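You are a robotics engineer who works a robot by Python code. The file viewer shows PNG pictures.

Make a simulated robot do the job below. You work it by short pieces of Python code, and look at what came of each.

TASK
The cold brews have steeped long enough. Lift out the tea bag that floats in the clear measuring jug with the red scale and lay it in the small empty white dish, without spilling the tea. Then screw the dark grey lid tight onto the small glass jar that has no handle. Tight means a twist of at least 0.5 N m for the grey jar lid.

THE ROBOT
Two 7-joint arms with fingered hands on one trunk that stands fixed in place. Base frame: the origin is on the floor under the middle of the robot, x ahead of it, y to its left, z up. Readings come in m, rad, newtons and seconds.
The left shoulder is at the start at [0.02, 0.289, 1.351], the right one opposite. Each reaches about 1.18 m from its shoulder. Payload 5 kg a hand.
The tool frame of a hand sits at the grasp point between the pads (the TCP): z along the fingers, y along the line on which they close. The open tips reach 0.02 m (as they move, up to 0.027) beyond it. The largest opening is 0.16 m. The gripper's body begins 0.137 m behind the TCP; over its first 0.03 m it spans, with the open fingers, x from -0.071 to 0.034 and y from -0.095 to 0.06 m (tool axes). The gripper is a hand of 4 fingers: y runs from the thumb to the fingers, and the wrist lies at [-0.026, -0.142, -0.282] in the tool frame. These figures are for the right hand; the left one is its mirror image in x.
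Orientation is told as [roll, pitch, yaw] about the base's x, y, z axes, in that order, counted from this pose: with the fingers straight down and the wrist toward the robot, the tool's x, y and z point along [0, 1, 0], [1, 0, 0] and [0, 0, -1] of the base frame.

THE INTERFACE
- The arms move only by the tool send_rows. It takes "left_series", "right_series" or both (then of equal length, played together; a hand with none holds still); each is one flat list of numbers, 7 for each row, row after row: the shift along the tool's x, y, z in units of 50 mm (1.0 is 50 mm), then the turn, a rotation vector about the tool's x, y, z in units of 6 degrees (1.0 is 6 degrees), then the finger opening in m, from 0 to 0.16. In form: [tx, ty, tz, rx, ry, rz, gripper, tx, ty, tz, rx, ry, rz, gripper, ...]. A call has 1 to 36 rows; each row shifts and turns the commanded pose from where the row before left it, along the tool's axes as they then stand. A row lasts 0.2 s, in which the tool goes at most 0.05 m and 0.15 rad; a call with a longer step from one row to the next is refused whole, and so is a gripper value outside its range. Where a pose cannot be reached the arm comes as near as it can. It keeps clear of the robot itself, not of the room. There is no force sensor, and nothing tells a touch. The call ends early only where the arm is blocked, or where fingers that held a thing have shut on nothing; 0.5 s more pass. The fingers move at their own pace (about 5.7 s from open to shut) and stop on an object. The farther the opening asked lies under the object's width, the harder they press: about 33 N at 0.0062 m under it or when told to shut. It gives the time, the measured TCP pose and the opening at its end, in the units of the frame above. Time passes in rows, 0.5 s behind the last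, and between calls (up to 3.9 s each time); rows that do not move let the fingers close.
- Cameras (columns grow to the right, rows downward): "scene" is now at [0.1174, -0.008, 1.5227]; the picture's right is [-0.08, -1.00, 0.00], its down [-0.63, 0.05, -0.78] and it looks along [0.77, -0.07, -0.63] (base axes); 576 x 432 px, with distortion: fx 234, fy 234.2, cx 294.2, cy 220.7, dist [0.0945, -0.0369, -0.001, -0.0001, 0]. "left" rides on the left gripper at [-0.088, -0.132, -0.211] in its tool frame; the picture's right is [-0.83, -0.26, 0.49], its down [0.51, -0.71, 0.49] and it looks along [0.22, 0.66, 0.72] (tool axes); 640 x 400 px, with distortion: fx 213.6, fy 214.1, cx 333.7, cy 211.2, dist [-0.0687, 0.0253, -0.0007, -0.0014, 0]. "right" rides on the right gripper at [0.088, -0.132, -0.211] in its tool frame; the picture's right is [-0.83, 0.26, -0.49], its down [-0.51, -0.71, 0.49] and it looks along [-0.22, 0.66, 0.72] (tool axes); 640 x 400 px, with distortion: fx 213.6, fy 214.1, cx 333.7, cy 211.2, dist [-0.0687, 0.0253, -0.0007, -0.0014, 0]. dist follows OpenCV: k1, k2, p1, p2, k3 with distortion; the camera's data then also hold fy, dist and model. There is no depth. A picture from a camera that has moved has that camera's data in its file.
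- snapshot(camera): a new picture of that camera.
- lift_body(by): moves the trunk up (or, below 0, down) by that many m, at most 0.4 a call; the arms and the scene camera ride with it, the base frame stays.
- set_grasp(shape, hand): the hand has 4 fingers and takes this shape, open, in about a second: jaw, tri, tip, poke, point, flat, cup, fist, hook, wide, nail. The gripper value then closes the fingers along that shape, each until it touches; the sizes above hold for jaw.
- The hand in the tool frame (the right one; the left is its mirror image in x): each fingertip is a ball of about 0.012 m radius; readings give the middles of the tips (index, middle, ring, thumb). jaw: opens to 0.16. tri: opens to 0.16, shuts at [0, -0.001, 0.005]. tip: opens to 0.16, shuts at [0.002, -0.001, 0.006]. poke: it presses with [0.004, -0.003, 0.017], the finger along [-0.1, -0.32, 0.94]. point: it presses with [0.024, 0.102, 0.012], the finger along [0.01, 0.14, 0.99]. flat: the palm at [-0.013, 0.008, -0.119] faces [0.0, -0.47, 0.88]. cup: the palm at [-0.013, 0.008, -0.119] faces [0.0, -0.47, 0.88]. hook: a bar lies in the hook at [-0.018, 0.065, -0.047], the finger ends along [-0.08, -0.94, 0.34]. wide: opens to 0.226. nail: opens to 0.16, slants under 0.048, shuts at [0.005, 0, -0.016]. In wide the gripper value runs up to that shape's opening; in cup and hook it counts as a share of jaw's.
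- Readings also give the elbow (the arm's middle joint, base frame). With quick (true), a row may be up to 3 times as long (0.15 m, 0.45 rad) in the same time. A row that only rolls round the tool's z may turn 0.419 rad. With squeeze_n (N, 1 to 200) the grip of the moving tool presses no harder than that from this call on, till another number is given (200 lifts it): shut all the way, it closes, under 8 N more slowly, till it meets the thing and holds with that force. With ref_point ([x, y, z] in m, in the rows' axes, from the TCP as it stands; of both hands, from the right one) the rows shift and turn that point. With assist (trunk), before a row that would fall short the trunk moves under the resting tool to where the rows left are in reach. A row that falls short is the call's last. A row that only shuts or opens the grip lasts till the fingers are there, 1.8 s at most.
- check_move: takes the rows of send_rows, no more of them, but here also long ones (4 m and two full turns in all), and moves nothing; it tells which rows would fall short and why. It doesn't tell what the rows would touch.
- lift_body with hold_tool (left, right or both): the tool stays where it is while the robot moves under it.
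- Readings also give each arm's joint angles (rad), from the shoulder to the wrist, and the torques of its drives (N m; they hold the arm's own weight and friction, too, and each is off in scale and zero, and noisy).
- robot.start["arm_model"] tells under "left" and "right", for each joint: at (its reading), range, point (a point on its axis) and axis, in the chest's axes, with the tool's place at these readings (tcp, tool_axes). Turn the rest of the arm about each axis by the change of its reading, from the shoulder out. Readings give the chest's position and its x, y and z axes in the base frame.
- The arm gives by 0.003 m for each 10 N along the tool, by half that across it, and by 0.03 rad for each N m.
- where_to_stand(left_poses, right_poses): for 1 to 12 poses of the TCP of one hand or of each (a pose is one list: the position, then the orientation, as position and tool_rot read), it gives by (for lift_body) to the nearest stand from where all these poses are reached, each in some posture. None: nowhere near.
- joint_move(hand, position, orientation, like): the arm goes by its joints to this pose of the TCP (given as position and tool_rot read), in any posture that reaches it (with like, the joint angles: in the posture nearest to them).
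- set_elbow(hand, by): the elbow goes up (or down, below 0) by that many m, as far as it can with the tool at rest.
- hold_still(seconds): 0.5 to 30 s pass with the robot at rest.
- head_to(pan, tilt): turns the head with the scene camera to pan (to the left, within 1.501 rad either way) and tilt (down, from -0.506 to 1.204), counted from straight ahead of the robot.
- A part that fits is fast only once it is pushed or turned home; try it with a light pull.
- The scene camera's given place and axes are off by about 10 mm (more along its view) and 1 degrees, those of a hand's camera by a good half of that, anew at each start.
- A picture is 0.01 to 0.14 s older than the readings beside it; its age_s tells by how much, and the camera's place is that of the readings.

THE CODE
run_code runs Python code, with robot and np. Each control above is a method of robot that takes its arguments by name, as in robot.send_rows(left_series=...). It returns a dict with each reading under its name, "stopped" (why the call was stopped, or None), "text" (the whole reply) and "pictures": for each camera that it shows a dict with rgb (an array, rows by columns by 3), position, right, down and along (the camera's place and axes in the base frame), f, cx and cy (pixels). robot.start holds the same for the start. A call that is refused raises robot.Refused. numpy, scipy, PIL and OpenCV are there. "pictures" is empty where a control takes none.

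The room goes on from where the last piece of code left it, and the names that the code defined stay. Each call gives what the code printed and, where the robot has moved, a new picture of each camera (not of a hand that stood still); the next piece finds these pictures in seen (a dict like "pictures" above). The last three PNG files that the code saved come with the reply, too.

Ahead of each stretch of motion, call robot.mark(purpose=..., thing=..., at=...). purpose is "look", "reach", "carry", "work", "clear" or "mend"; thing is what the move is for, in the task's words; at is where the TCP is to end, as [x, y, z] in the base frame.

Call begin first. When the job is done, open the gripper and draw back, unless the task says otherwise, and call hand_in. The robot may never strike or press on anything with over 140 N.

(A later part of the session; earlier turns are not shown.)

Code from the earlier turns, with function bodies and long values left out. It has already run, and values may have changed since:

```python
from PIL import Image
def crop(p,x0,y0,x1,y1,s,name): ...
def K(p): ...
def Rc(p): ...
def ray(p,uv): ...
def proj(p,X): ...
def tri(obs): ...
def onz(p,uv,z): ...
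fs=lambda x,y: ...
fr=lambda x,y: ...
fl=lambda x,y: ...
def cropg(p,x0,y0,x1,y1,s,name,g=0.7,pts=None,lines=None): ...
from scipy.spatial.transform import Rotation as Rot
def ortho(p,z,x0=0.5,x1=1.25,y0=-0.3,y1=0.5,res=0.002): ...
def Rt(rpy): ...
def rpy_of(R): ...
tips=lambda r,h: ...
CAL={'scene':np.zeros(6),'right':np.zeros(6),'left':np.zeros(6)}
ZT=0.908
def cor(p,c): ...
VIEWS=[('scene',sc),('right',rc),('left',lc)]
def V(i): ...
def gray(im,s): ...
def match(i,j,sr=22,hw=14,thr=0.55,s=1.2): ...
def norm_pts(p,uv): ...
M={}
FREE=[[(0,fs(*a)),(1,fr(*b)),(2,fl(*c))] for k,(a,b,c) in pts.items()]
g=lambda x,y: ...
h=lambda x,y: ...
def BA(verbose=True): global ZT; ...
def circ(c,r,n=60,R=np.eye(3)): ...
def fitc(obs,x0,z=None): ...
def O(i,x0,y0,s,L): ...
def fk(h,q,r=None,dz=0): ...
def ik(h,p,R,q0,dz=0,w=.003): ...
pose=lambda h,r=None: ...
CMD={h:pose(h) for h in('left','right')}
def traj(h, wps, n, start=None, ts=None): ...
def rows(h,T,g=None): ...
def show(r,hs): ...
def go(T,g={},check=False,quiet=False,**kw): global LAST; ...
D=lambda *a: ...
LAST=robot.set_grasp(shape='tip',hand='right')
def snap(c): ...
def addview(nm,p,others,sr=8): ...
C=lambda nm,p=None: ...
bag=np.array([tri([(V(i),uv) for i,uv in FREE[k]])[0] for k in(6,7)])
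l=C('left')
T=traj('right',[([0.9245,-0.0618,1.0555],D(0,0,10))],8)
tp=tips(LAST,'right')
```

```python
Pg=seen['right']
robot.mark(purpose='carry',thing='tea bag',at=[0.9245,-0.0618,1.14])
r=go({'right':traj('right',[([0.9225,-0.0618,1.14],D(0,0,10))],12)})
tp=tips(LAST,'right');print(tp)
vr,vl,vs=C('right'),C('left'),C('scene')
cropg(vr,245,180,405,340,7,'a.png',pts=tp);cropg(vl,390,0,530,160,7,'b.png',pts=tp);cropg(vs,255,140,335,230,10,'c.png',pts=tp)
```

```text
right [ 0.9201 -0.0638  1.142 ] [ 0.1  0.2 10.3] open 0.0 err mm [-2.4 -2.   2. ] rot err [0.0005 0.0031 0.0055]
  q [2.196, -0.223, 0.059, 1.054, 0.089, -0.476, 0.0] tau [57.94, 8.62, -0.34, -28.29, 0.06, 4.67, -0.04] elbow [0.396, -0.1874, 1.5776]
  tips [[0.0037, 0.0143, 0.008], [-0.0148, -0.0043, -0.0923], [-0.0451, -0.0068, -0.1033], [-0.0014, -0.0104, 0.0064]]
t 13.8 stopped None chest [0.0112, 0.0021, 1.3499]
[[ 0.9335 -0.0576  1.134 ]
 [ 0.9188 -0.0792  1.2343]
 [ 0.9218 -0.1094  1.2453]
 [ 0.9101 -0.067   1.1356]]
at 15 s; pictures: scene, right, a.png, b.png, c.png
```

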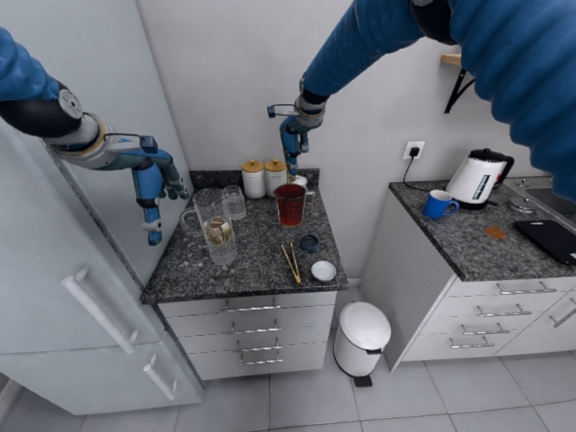

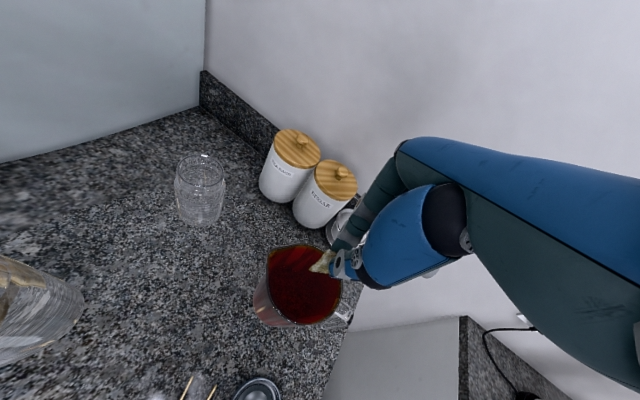

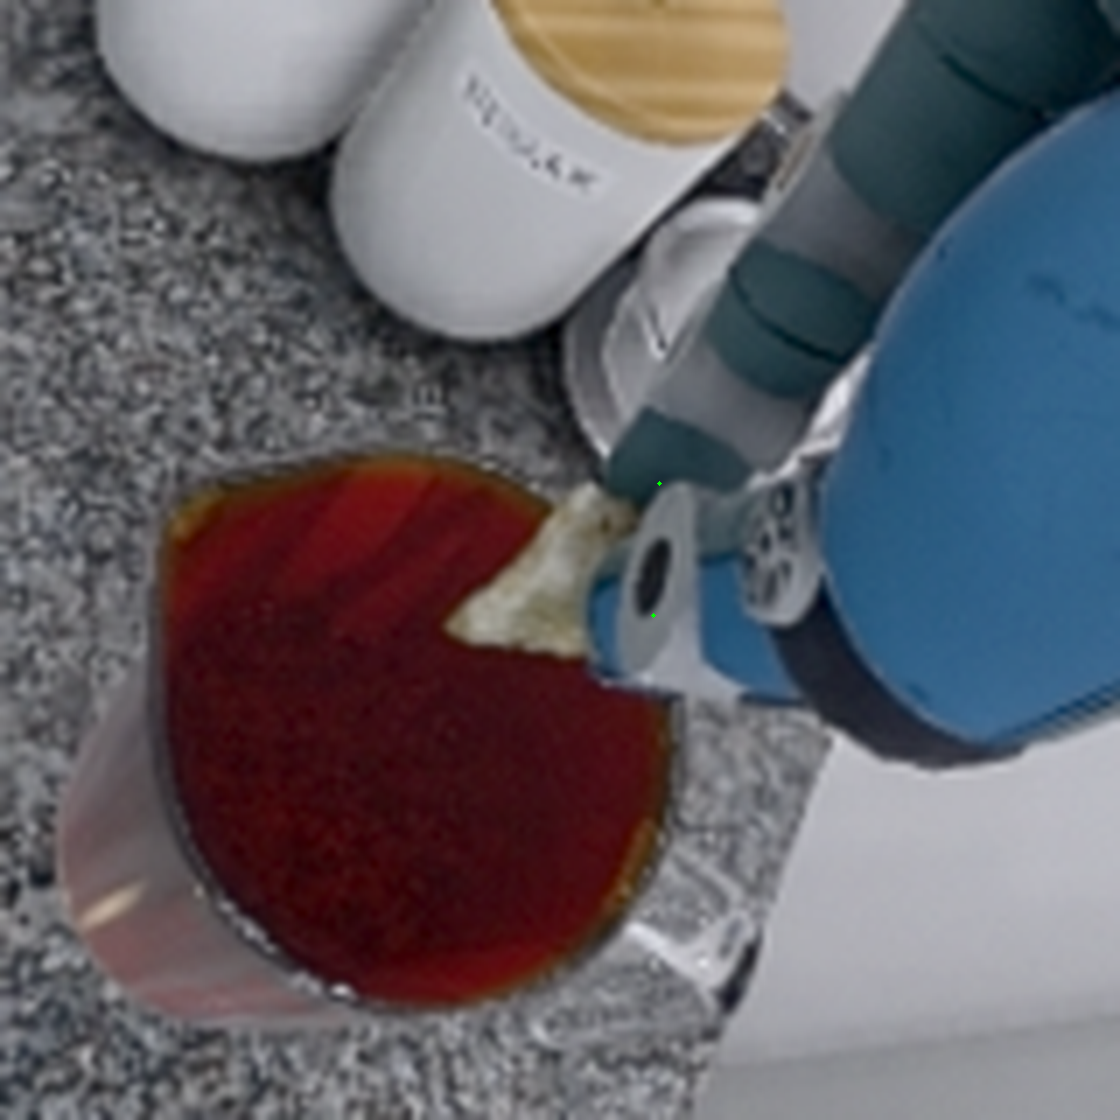

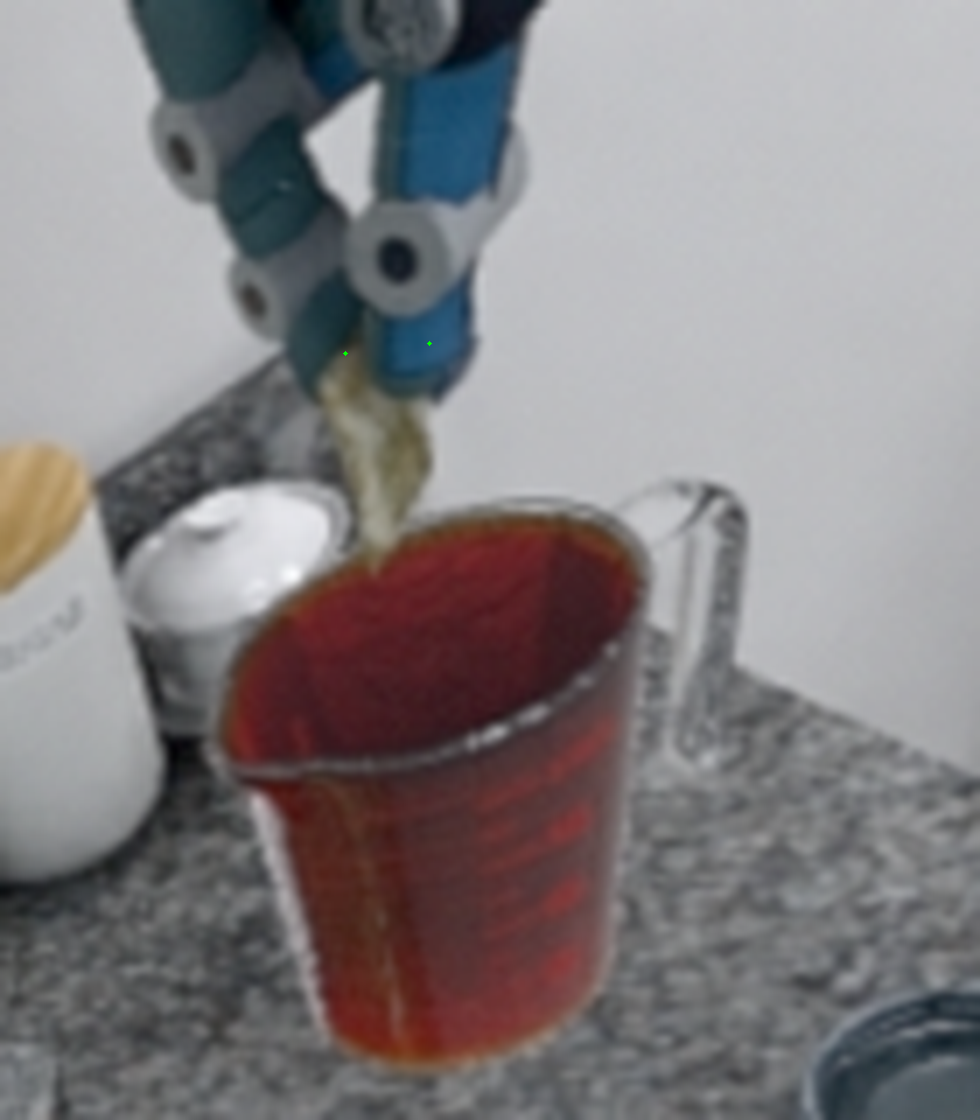

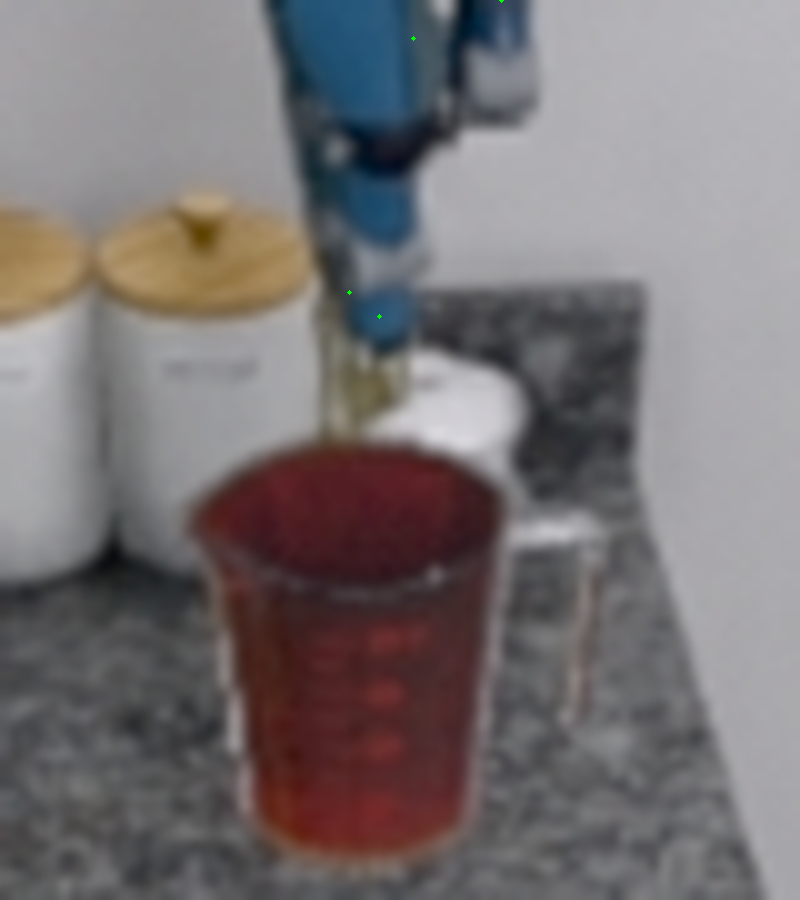

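```python
cr=lambda x0,y0,s:(lambda x,y:(x0+x/s-.5,y0+y/s-.5))
a,b,c=cr(245,180,7),cr(390,0,7),cr(255,140,10)
p,R=pose('right')
for o in ([(vr,a(443,628)),(vl,b(372,570)),(vs,c(330,447))],[(vl,b(432,465)),(vs,c(408,400))],[(vr,a(590,487)),(vl,b(320,390))]):
    X,e=tri(o);print(X,e,R.T@(X-p))
print(vr['position'], R.T@(snap('right')['position']-p))
addview('right',Pg,[1,2,3]);addview('right',seen['right'],[1,2,4]);BA()
dish=fitc(O(1,130,50,4,[(355,938),(410,955),(438,1010),(410,1080),(335,1116),(275,1095),(251,1040),(280,975)])+O(2,320,40,4,[(1057,600),(1085,555),(1150,527),(1230,522),(1090,650),(1160,682),(1240,694)]),[.62,-.15,.93,.04]);print('dish',dish)
cropg(V(4),155,100,245,215,10,'a.png');cropg(V(3),175,120,260,220,10,'b.png');cropg(V(5),160,140,240,235,10,'c.png')
```

```text
[ 0.9137 -0.0476  1.081 ] [array([ 0.5, -0.5]), array([0.8, 0.5]), array([-0.2, -0.2])] [ 0.017  -0.0032  0.061 ]
[ 0.9347 -0.0801  1.0875] [array([0., 0.]), array([ 0., -0.])] [-0.0188  0.0116  0.0544]
[ 0.9251 -0.046   1.1334] [array([-0.3, -1. ]), array([ 0.7, -0.1])] [0.0166 0.0081 0.0086]
[0.7789 0.0017 1.348 ] [ 0.0871 -0.1304 -0.2116]
4 1 174
4 2 103
4 3 229
5 1 196
5 2 123
5 4 236
{'scene': array([ 0.0028, -0.012 , -0.004 ,  0.009 , -0.0019, -0.0093]), 'right': array([-0.0051, -0.0001,  0.0052, -0.0017, -0.0039,  0.0042]), 'left': array([ 0.    ,  0.0017,  0.0007, -0.0076,  0.0039,  0.0029])} ZT 0.9104794897871763 0.0021355590492888542 [0.15, 0.1, 0.09, 0.1, 0.1, 0.14, 0.12, 0.15, 0.15, 0.14, 0.16, 0.14] [-0.1  0.9  0.   1.   0.3  0.4  0.1  0.2 -0.1  0.1 -0.2  0.   0.2 -0.2  0.2 -0.2  0.4 -0.7] vc max 0.9804845197889495
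dish (array([ 0.6172, -0.1484,  0.9266,  0.0398]), np.float64(0.0006))
at 17 s; pictures: a.png, b.png, c.png
```

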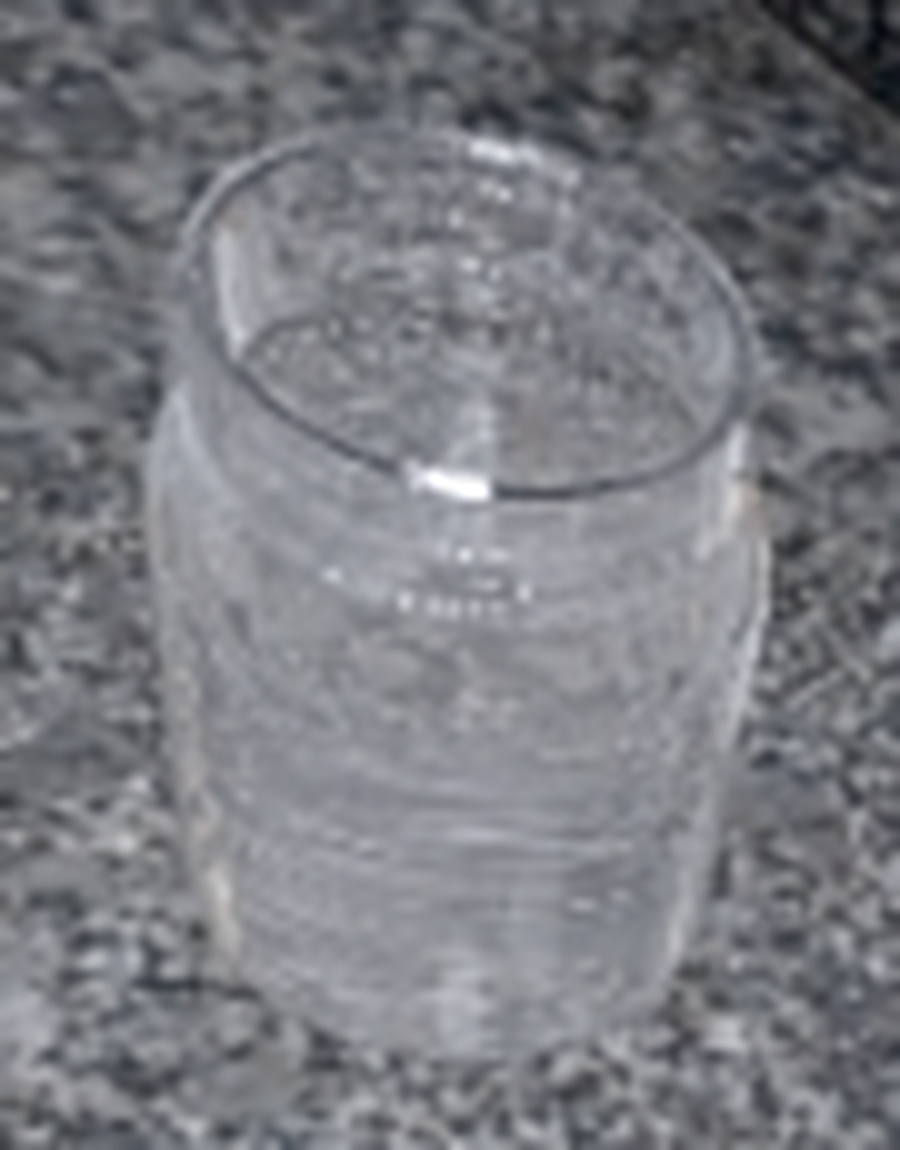

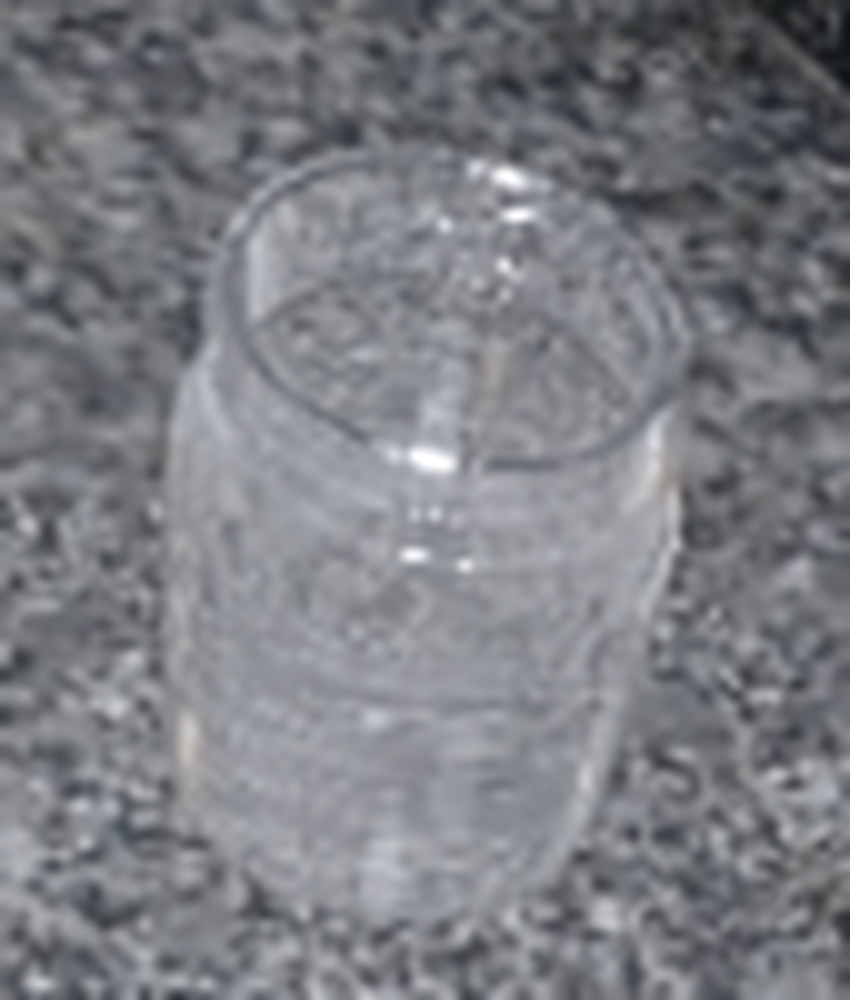

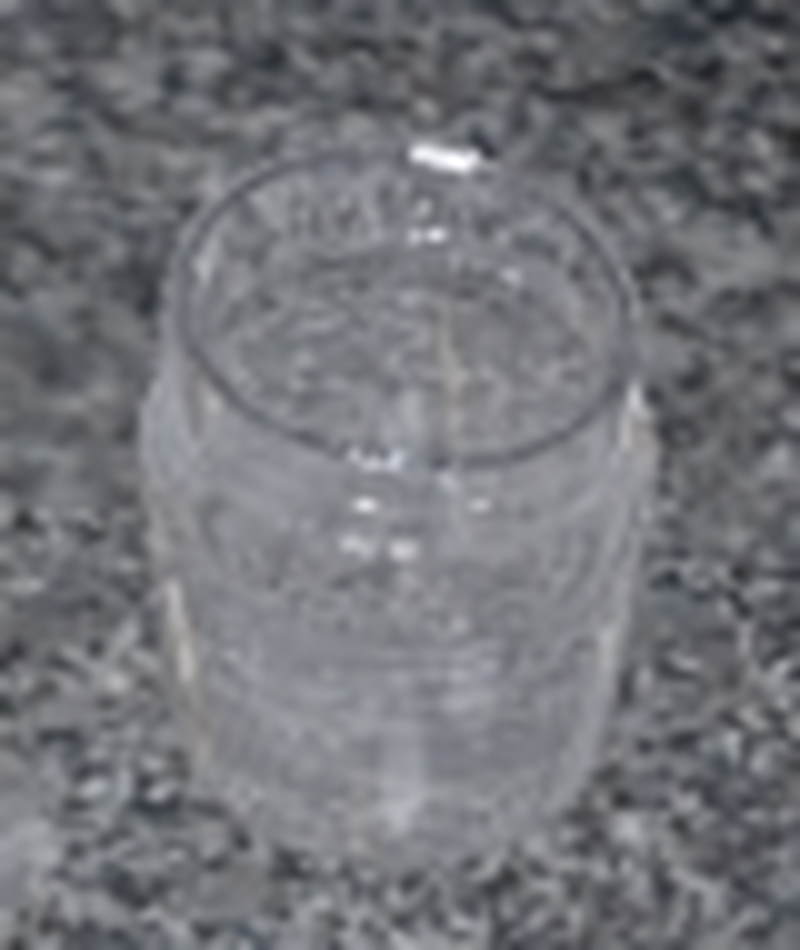

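```python
az=np.radians(17);nb=np.array([np.cos(az),np.sin(az),0]);wb=np.array([-np.sin(az),np.cos(az),0])
Rd=lambda t:Rot.from_rotvec(wb*np.radians(t)).as_matrix()@D(0,0,0)
dc=np.array([0.6172,-0.1484,0])
p1=dc+nb*0.012+[0,0,0.975]
T=traj('right',[([0.80,-0.065,1.125],D(0,8,7)),([0.66,-0.125,1.025],Rd(25)),(p1,Rd(30))],20)
go({'right':T},check=True)
robot.mark(purpose='carry',thing='tea bag to the white dish',at=p1.tolist())
r=go({'right':T})
tp=tips(LAST,'right');vr,vl,vs=C('right'),C('left'),C('scene')
L=[circ(dish[0][:3],dish[0][3])]
cropg(vr,245,180,405,340,7,'a.png',pts=tp,lines=L);cropg(vl,540,100,640,230,8,'b.png',pts=tp,lines=L);cropg(vs,285,220,365,300,10,'c.png',pts=tp,lines=L)
```

```text
every row is in reach
right fingertips at the last pose, as now bent (base frame): [[0.636, -0.144, 0.962], [0.669, -0.147, 1.06], [0.673, -0.175, 1.076], [0.616, -0.148, 0.976]]
right [ 0.6287 -0.1464  0.9759] [-9.9 28.4 -2.6] open 0.0 err mm [ 0.  -1.5  0.9] rot err [-0.0052 -0.0033  0.0004]
  q [2.304, -0.269, 0.105, 1.66, -0.169, -0.508, 0.37] tau [46.12, 9.87, -1.99, -15.89, -0.26, 1.21, -0.02] elbow [0.363, -0.1685, 1.6122]
  tips [[0.0037, 0.0143, 0.008], [-0.0148, -0.0043, -0.0923], [-0.0451, -0.0068, -0.1033], [-0.0016, -0.0119, 0.0059]]
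t 22.2 stopped None chest [0.0106, 0.0015, 1.3495]
at 22 s; pictures: scene, right, a.png, b.png, c.png
```

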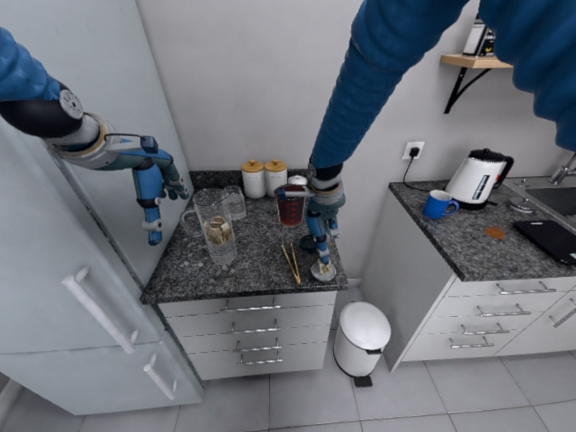

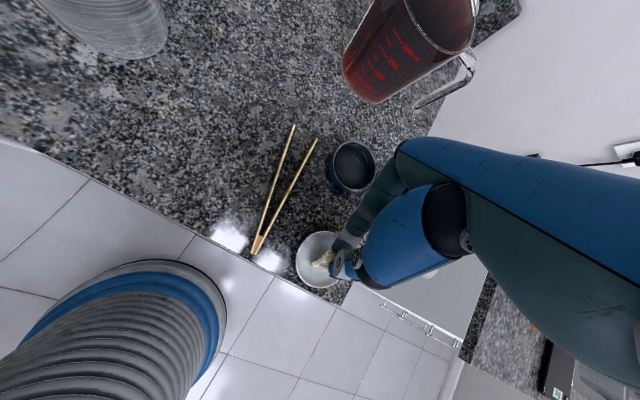

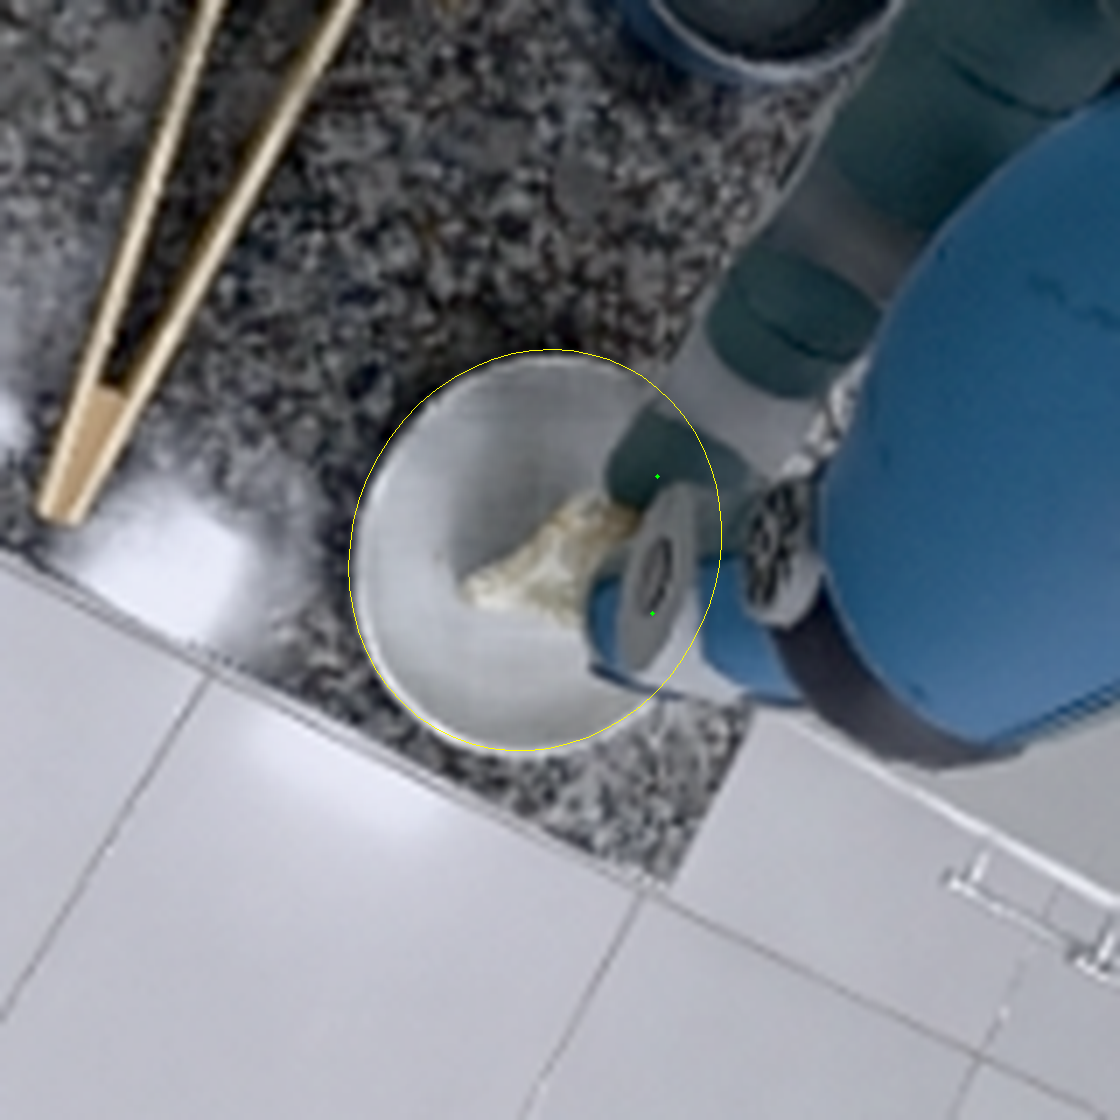

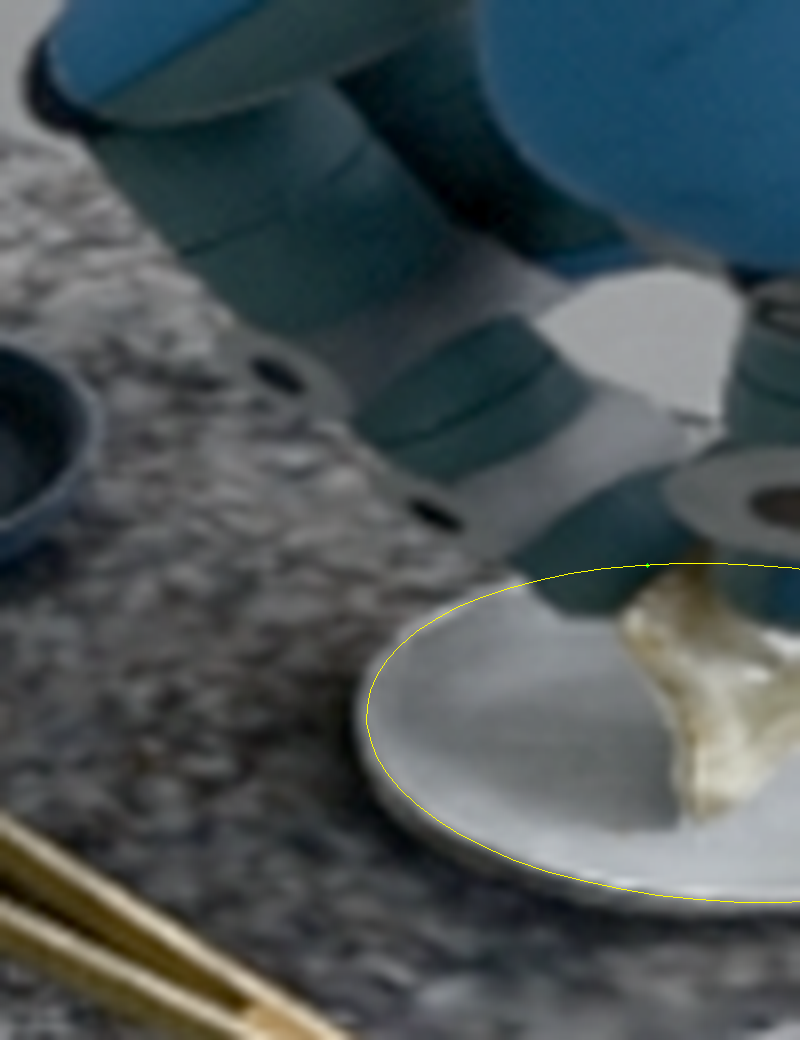

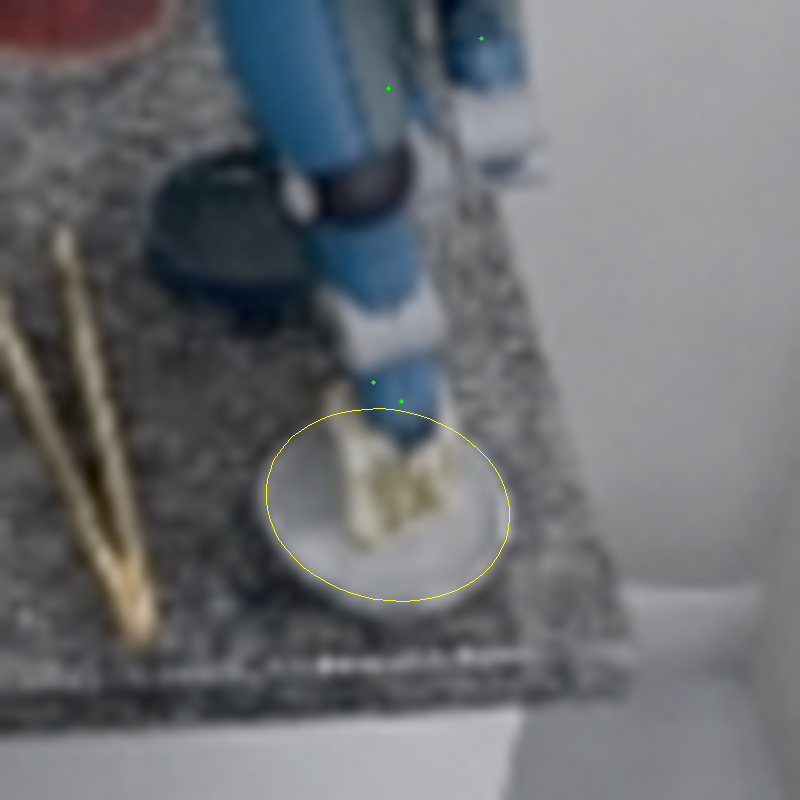

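```python
a,b,c=cr(245,180,7),cr(540,100,8),cr(285,220,10)
p,R=pose('right')
for o in ([(vr,a(467,592)),(vl,b(695,818)),(vs,c(360,548))],[(vr,a(585,495)),(vl,b(620,625)),(vs,c(332,395))]):
    X,e=tri(o);print(X,e,R.T@(X-p))
print(onz(vs,c(455,505),.922))
addview('right',seen['right'],[0,1,2,3]);BA()
dish=fitc(O(1,130,50,4,[(355,938),(410,955),(438,1010),(410,1080),(335,1116),(275,1095),(251,1040),(280,975)])+O(2,320,40,4,[(1057,600),(1085,555),(1150,527),(1230,522),(1090,650),(1160,682),(1240,694)]),[.62,-.15,.93,.04]);print('dish',dish)
cropg(V(6),315,130,390,205,14,'a.png',g=.55)
```

```text
[ 0.6031 -0.1382  0.9212] [array([-1.1, -1.1]), array([ 1.7, -0.4]), array([ 0.2, -0. ])] [0.0174 0.0031 0.0583]
[ 0.6276 -0.1294  0.9674] [array([-0.9, -0.9]), array([ 1.3, -0.4]), array([0.2, 0. ])] [0.0181 0.0024 0.0053]
[ 0.6178 -0.1715  0.922 ]
6 0 117
6 1 124
6 2 115
6 3 60
{'scene': array([ 0.0023, -0.012 , -0.0037,  0.0092, -0.0017, -0.0095]), 'right': array([-0.0053, -0.0005,  0.0047, -0.002 , -0.0045,  0.0029]), 'left': array([ 0.0001,  0.002 ,  0.0006, -0.0073,  0.0039,  0.0022])} ZT 0.9114513186706552 0.0016183556381190011 [0.17, 0.11, 0.1, 0.1, 0.11, 0.15, 0.11, 0.15, 0.14, 0.15, 0.16, 0.15, 0.11, 0.16, 0.14, 0.17] [-0.   0.9  0.1  1.   0.3  0.4  0.1  0.3  0.   0.2 -0.1  0.   0.2 -0.   0.2 -0.1  0.4 -0.6] vc max 1.283026300278184
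dish (array([ 0.617 , -0.1481,  0.9273,  0.0398]), np.float64(0.0006))
at 22 s; pictures: a.png
```

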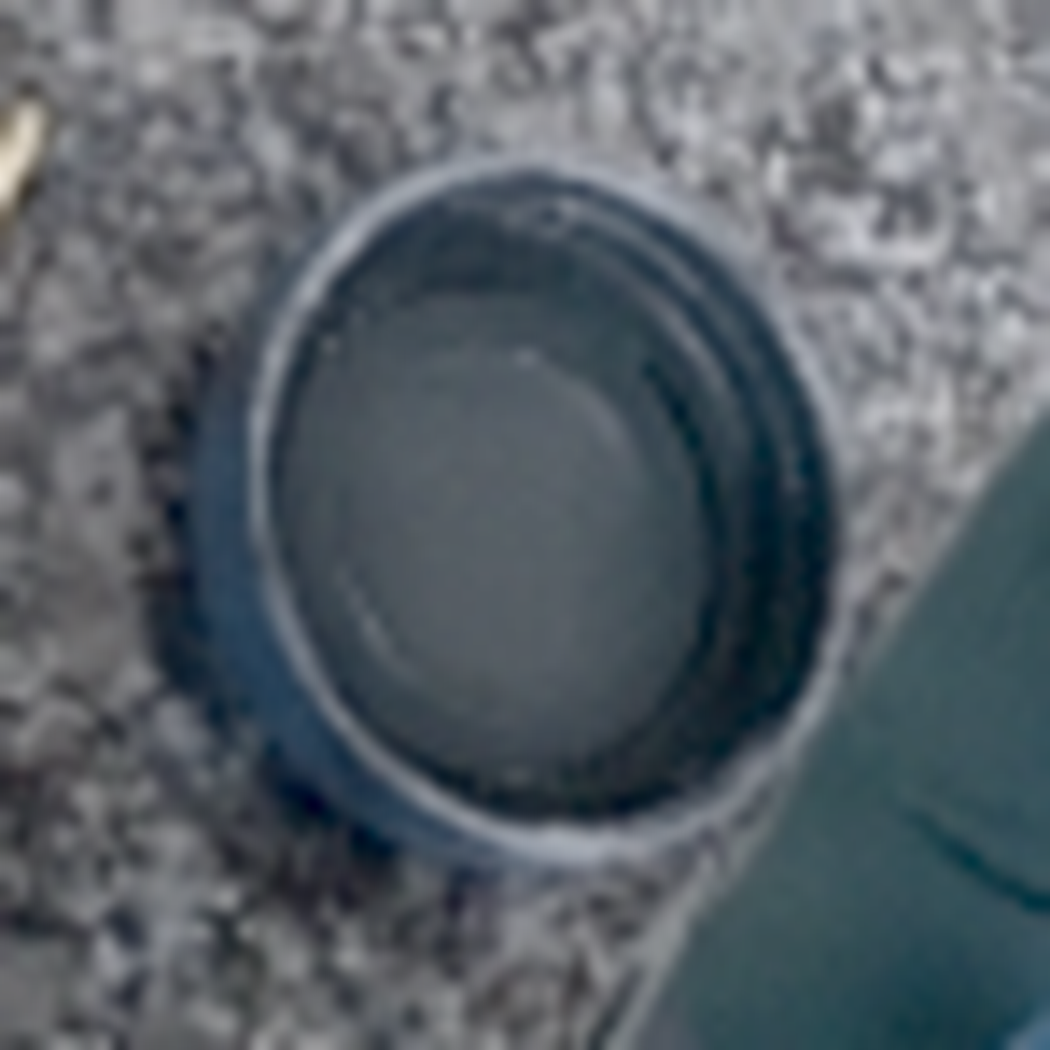

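```python
dc=np.array([0.617,-0.1481,0])+wb*.003
p2=dc+nb*0.014+[0,0,0.960]
robot.mark(purpose='carry',thing='tea bag into the white dish',at=p2.tolist())
T=traj('right',[(dc+nb*.009+[0,0,.968],Rd(36)),(p2,Rd(38))],6)
r=go({'right':T},quiet=True)
p3=dc+nb*0.04+[0,0,0.985]
robot.mark(purpose='clear',thing='tea bag',at=p3.tolist())
T=[CMD['right']]+traj('right',[(dc+nb*.024+[0,0,.967],Rd(37)),(p3,Rd(30))],7)
r=go({'right':T},{'right':[.014,.018,.02,.025,.03,.035,.04,.045]})
tp=tips(LAST,'right');vr,vl,vs=C('right'),C('left'),C('scene')
cropg(vr,245,180,405,340,7,'a.png');cropg(vl,540,100,640,230,8,'b.png');cropg(vs,285,220,365,300,10,'c.png')
```

```text
right [ 0.6539 -0.1351  0.987 ] [-9.7 28.6 -2.2] open 0.0441 err mm [-0.5 -1.6  2. ] rot err [-0.0015  0.0015  0.0045]
  q [2.274, -0.243, 0.131, 1.566, -0.222, -0.586, 0.401] tau [47.8, 8.59, -0.11, -17.19, -0.32, 1.11, -0.15] elbow [0.3721, -0.178, 1.603]
  tips [[0.0005, 0.0339, 0.0079], [-0.015, -0.0046, -0.0738], [-0.0447, -0.0106, -0.0861], [-0.0017, -0.0352, 0.0047]]
t 26.6 stopped None chest [0.0106, 0.0015, 1.35]
at 27 s; pictures: scene, right, a.png, b.png, c.png
```

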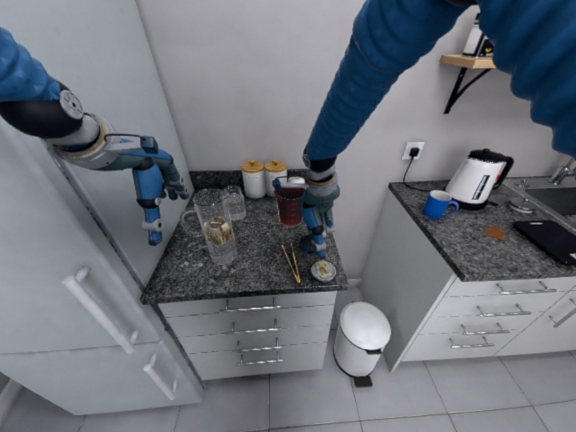

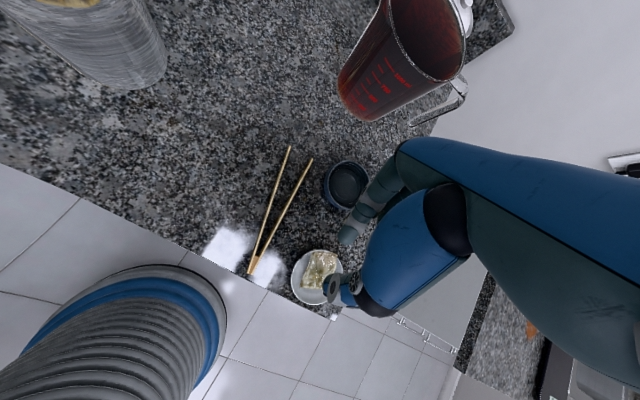

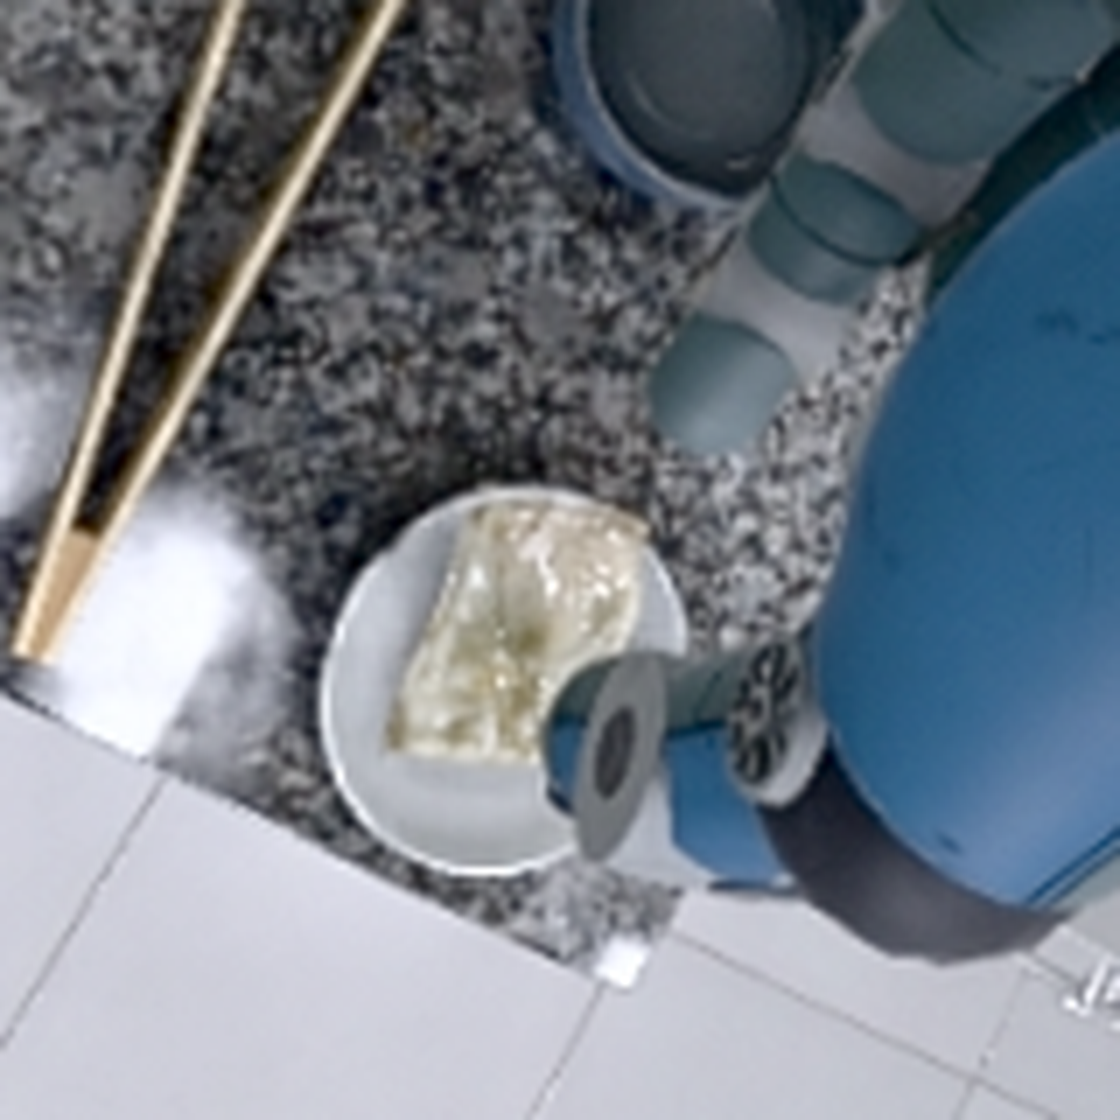

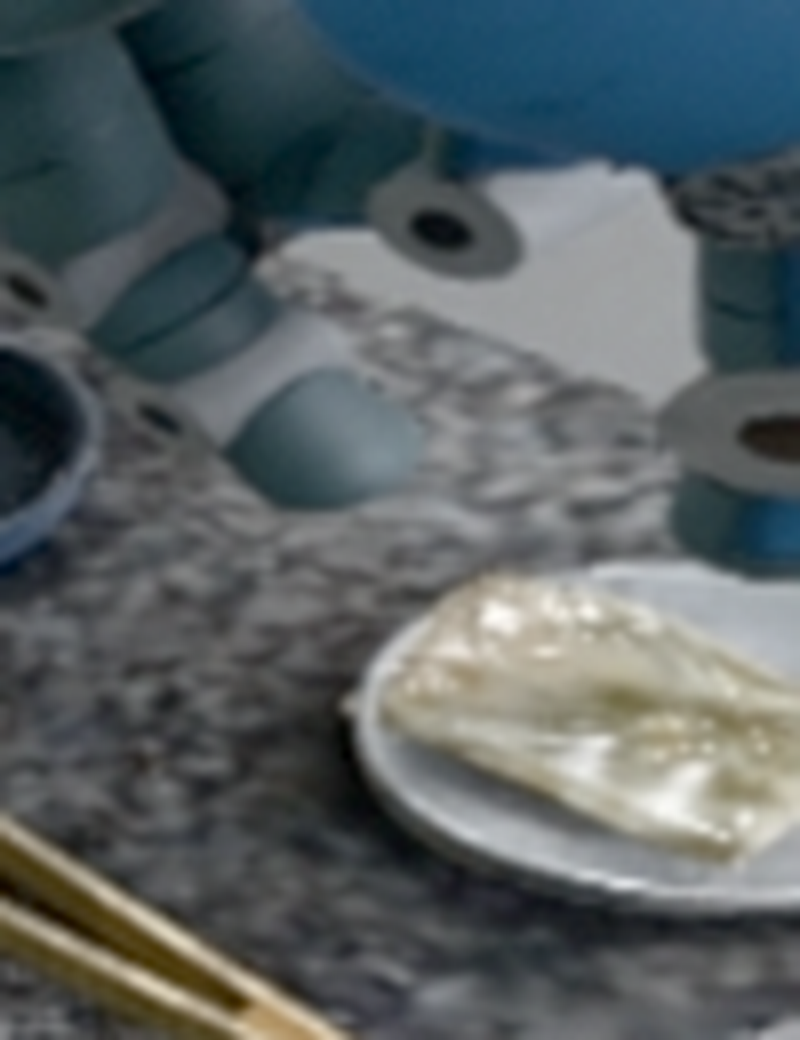

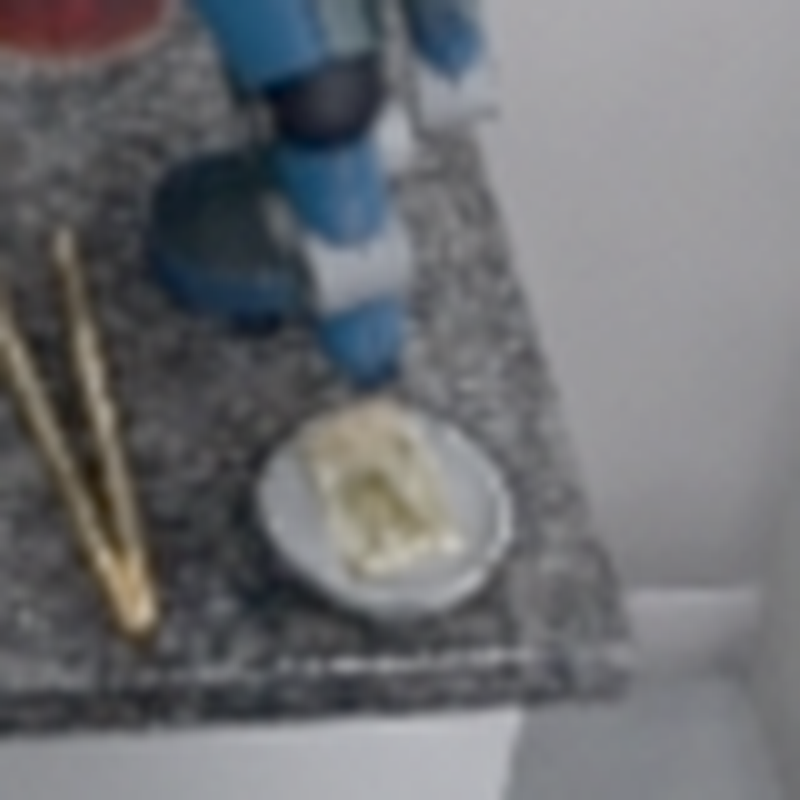

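```python
addview('right',seen['right'],[1,2,6]);BA()
def FL():
    return fitc(O(1,210,212,16,[(490,205),(640,245),(740,340),(772,460),(735,580),(620,665),(480,690),(350,655),(255,560),(226,450),(265,325),(360,240)])+O(2,495,130,16,[(520,182),(700,198),(840,270),(895,370),(850,490),(720,578),(500,615),(300,575),(190,500),(160,410),(210,300),(350,215)])+O(6,315,130,14,[(500,160),(620,180),(730,245),(805,370),(845,520),(830,680),(730,795),(580,845),(440,810),(330,705),(268,560),(262,420),(310,285),(400,195)]),[.76,-.12,.93,.04])
lid=FL();print('lid',lid)
def JO(): return O(4,155,100,10,[(205,300),(245,380),(330,445),(450,485),(560,493),(670,465),(740,385),(715,275),(620,195),(505,152),(380,135),(270,165),(210,225)])+O(3,175,120,10,[(228,290),(260,370),(340,430),(430,460),(540,465),(630,430),(678,350),(640,265),(510,177),(400,155),(300,180)])+O(5,160,140,10,[(183,310),(215,380),(290,437),(375,460),(480,462),(570,425),(628,340),(585,230),(445,157),(330,160),(230,200)])
jar=fitc(JO(),[.96,.17,1.04,.03]);print('jar',jar)
jar2=fitc(JO()+O(1,145,65,12,[(212,210),(255,157),(350,152),(467,180),(575,240),(612,300)])+O(2,320,40,4,[(93,430),(111,397),(150,383),(181,399)])+O(0,160,140,6,[(387,295),(411,277),(450,272),(483,290)]),[.96,.17,1.04,.03]);print('jar',jar2)
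# body radius from silhouette rays
def axd(v,uv,c):
    o,d=ray(v,uv);n=np.array([-d[1],d[0]])/np.hypot(*d[:2]);t=(c[:2]-o[:2])@d[:2]/(d[:2]@d[:2]);return round((o[:2]-c[:2])@n,4),round(o[2]+t*d[2],4)
for v,uv in O(4,155,100,10,[(172,350),(148,480),(165,720),(210,930),(752,450),(772,570),(735,750),(688,940)]):print(axd(v,uv,jar2[0]))
print('fridge',tri([(V(0),(141,300)),(V(2),(415,345))]), 'jug handle',tri([(V(1),fr(672,515)),(V(2),fl(695,125)),(V(6),(470,52))]),'spout',tri([(V(1),fr(423,340)),(V(2),fl(403,265)),(V(0),fs(683,313))]))
j=jar2[0];L=[circ(j[:3],j[3]),circ([j[0],j[1],ZT],.038)]
cropg(V(4),155,100,245,215,10,'a.png',lines=L);cropg(V(2),330,125,400,200,12,'b.png',lines=L);cropg(V(0),0,0,300,432,3,'c.png',lines=[np.array([[x,.403,.2],[x,.403,1.6]]) for x in(.5,.55,.6)])
```

```text
7 1 133
7 2 112
7 6 127
{'scene': array([ 0.0026, -0.0115, -0.0036,  0.0092, -0.0017, -0.0094]), 'right': array([-0.0055,  0.0001,  0.0047, -0.0014, -0.0044,  0.0032]), 'left': array([ 0.0007,  0.0023,  0.0007, -0.0072,  0.0036,  0.0023])} ZT 0.9110120519420668 0.0014672407729647628 [0.18, 0.11, 0.1, 0.1, 0.11, 0.16, 0.11, 0.16, 0.14, 0.15, 0.16, 0.15, 0.11, 0.14, 0.14, 0.17, 0.14, 0.14, 0.23] [-0.1  0.8 -0.   0.9  0.3  0.3  0.1  0.2 -0.1  0.1 -0.1 -0.1  0.3 -0.2  0.3 -0.3  0.4 -0.8] vc max 1.4691387575501225
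lid (array([ 0.7571, -0.1186,  0.9276,  0.0366]), np.float64(0.0004))
jar (array([0.9548, 0.1718, 1.0426, 0.0307]), np.float64(0.0004))
jar (array([0.9542, 0.1713, 1.0436, 0.0306]), np.float64(0.0008))
(np.float64(0.0332), np.float64(1.032))
(np.float64(0.0371), np.float64(1.01))
(np.float64(0.0385), np.float64(0.9613))
(np.float64(0.0361), np.float64(0.9059))
(np.float64(-0.0328), np.float64(1.0313))
(np.float64(-0.0382), np.float64(1.01))
(np.float64(-0.0379), np.float64(0.9675))
(np.float64(-0.0361), np.float64(0.9116))
fridge (array([0.5005, 0.2795, 1.0311]), [array([ 21.5, -10. ]), array([-15.7,  32.4])]) jug handle (array([ 0.9051, -0.1456,  1.0443]), [array([-3.4, -3.8]), array([-4.1,  0. ]), array([ 1.8, 16.4])]) spout (array([0.9099, 0.0068, 1.0548]), [array([ 0.9, -1.4]), array([1.6, 2.4]), array([-0.2, -0.7])])
at 27 s; pictures: a.png, b.png, c.png
```

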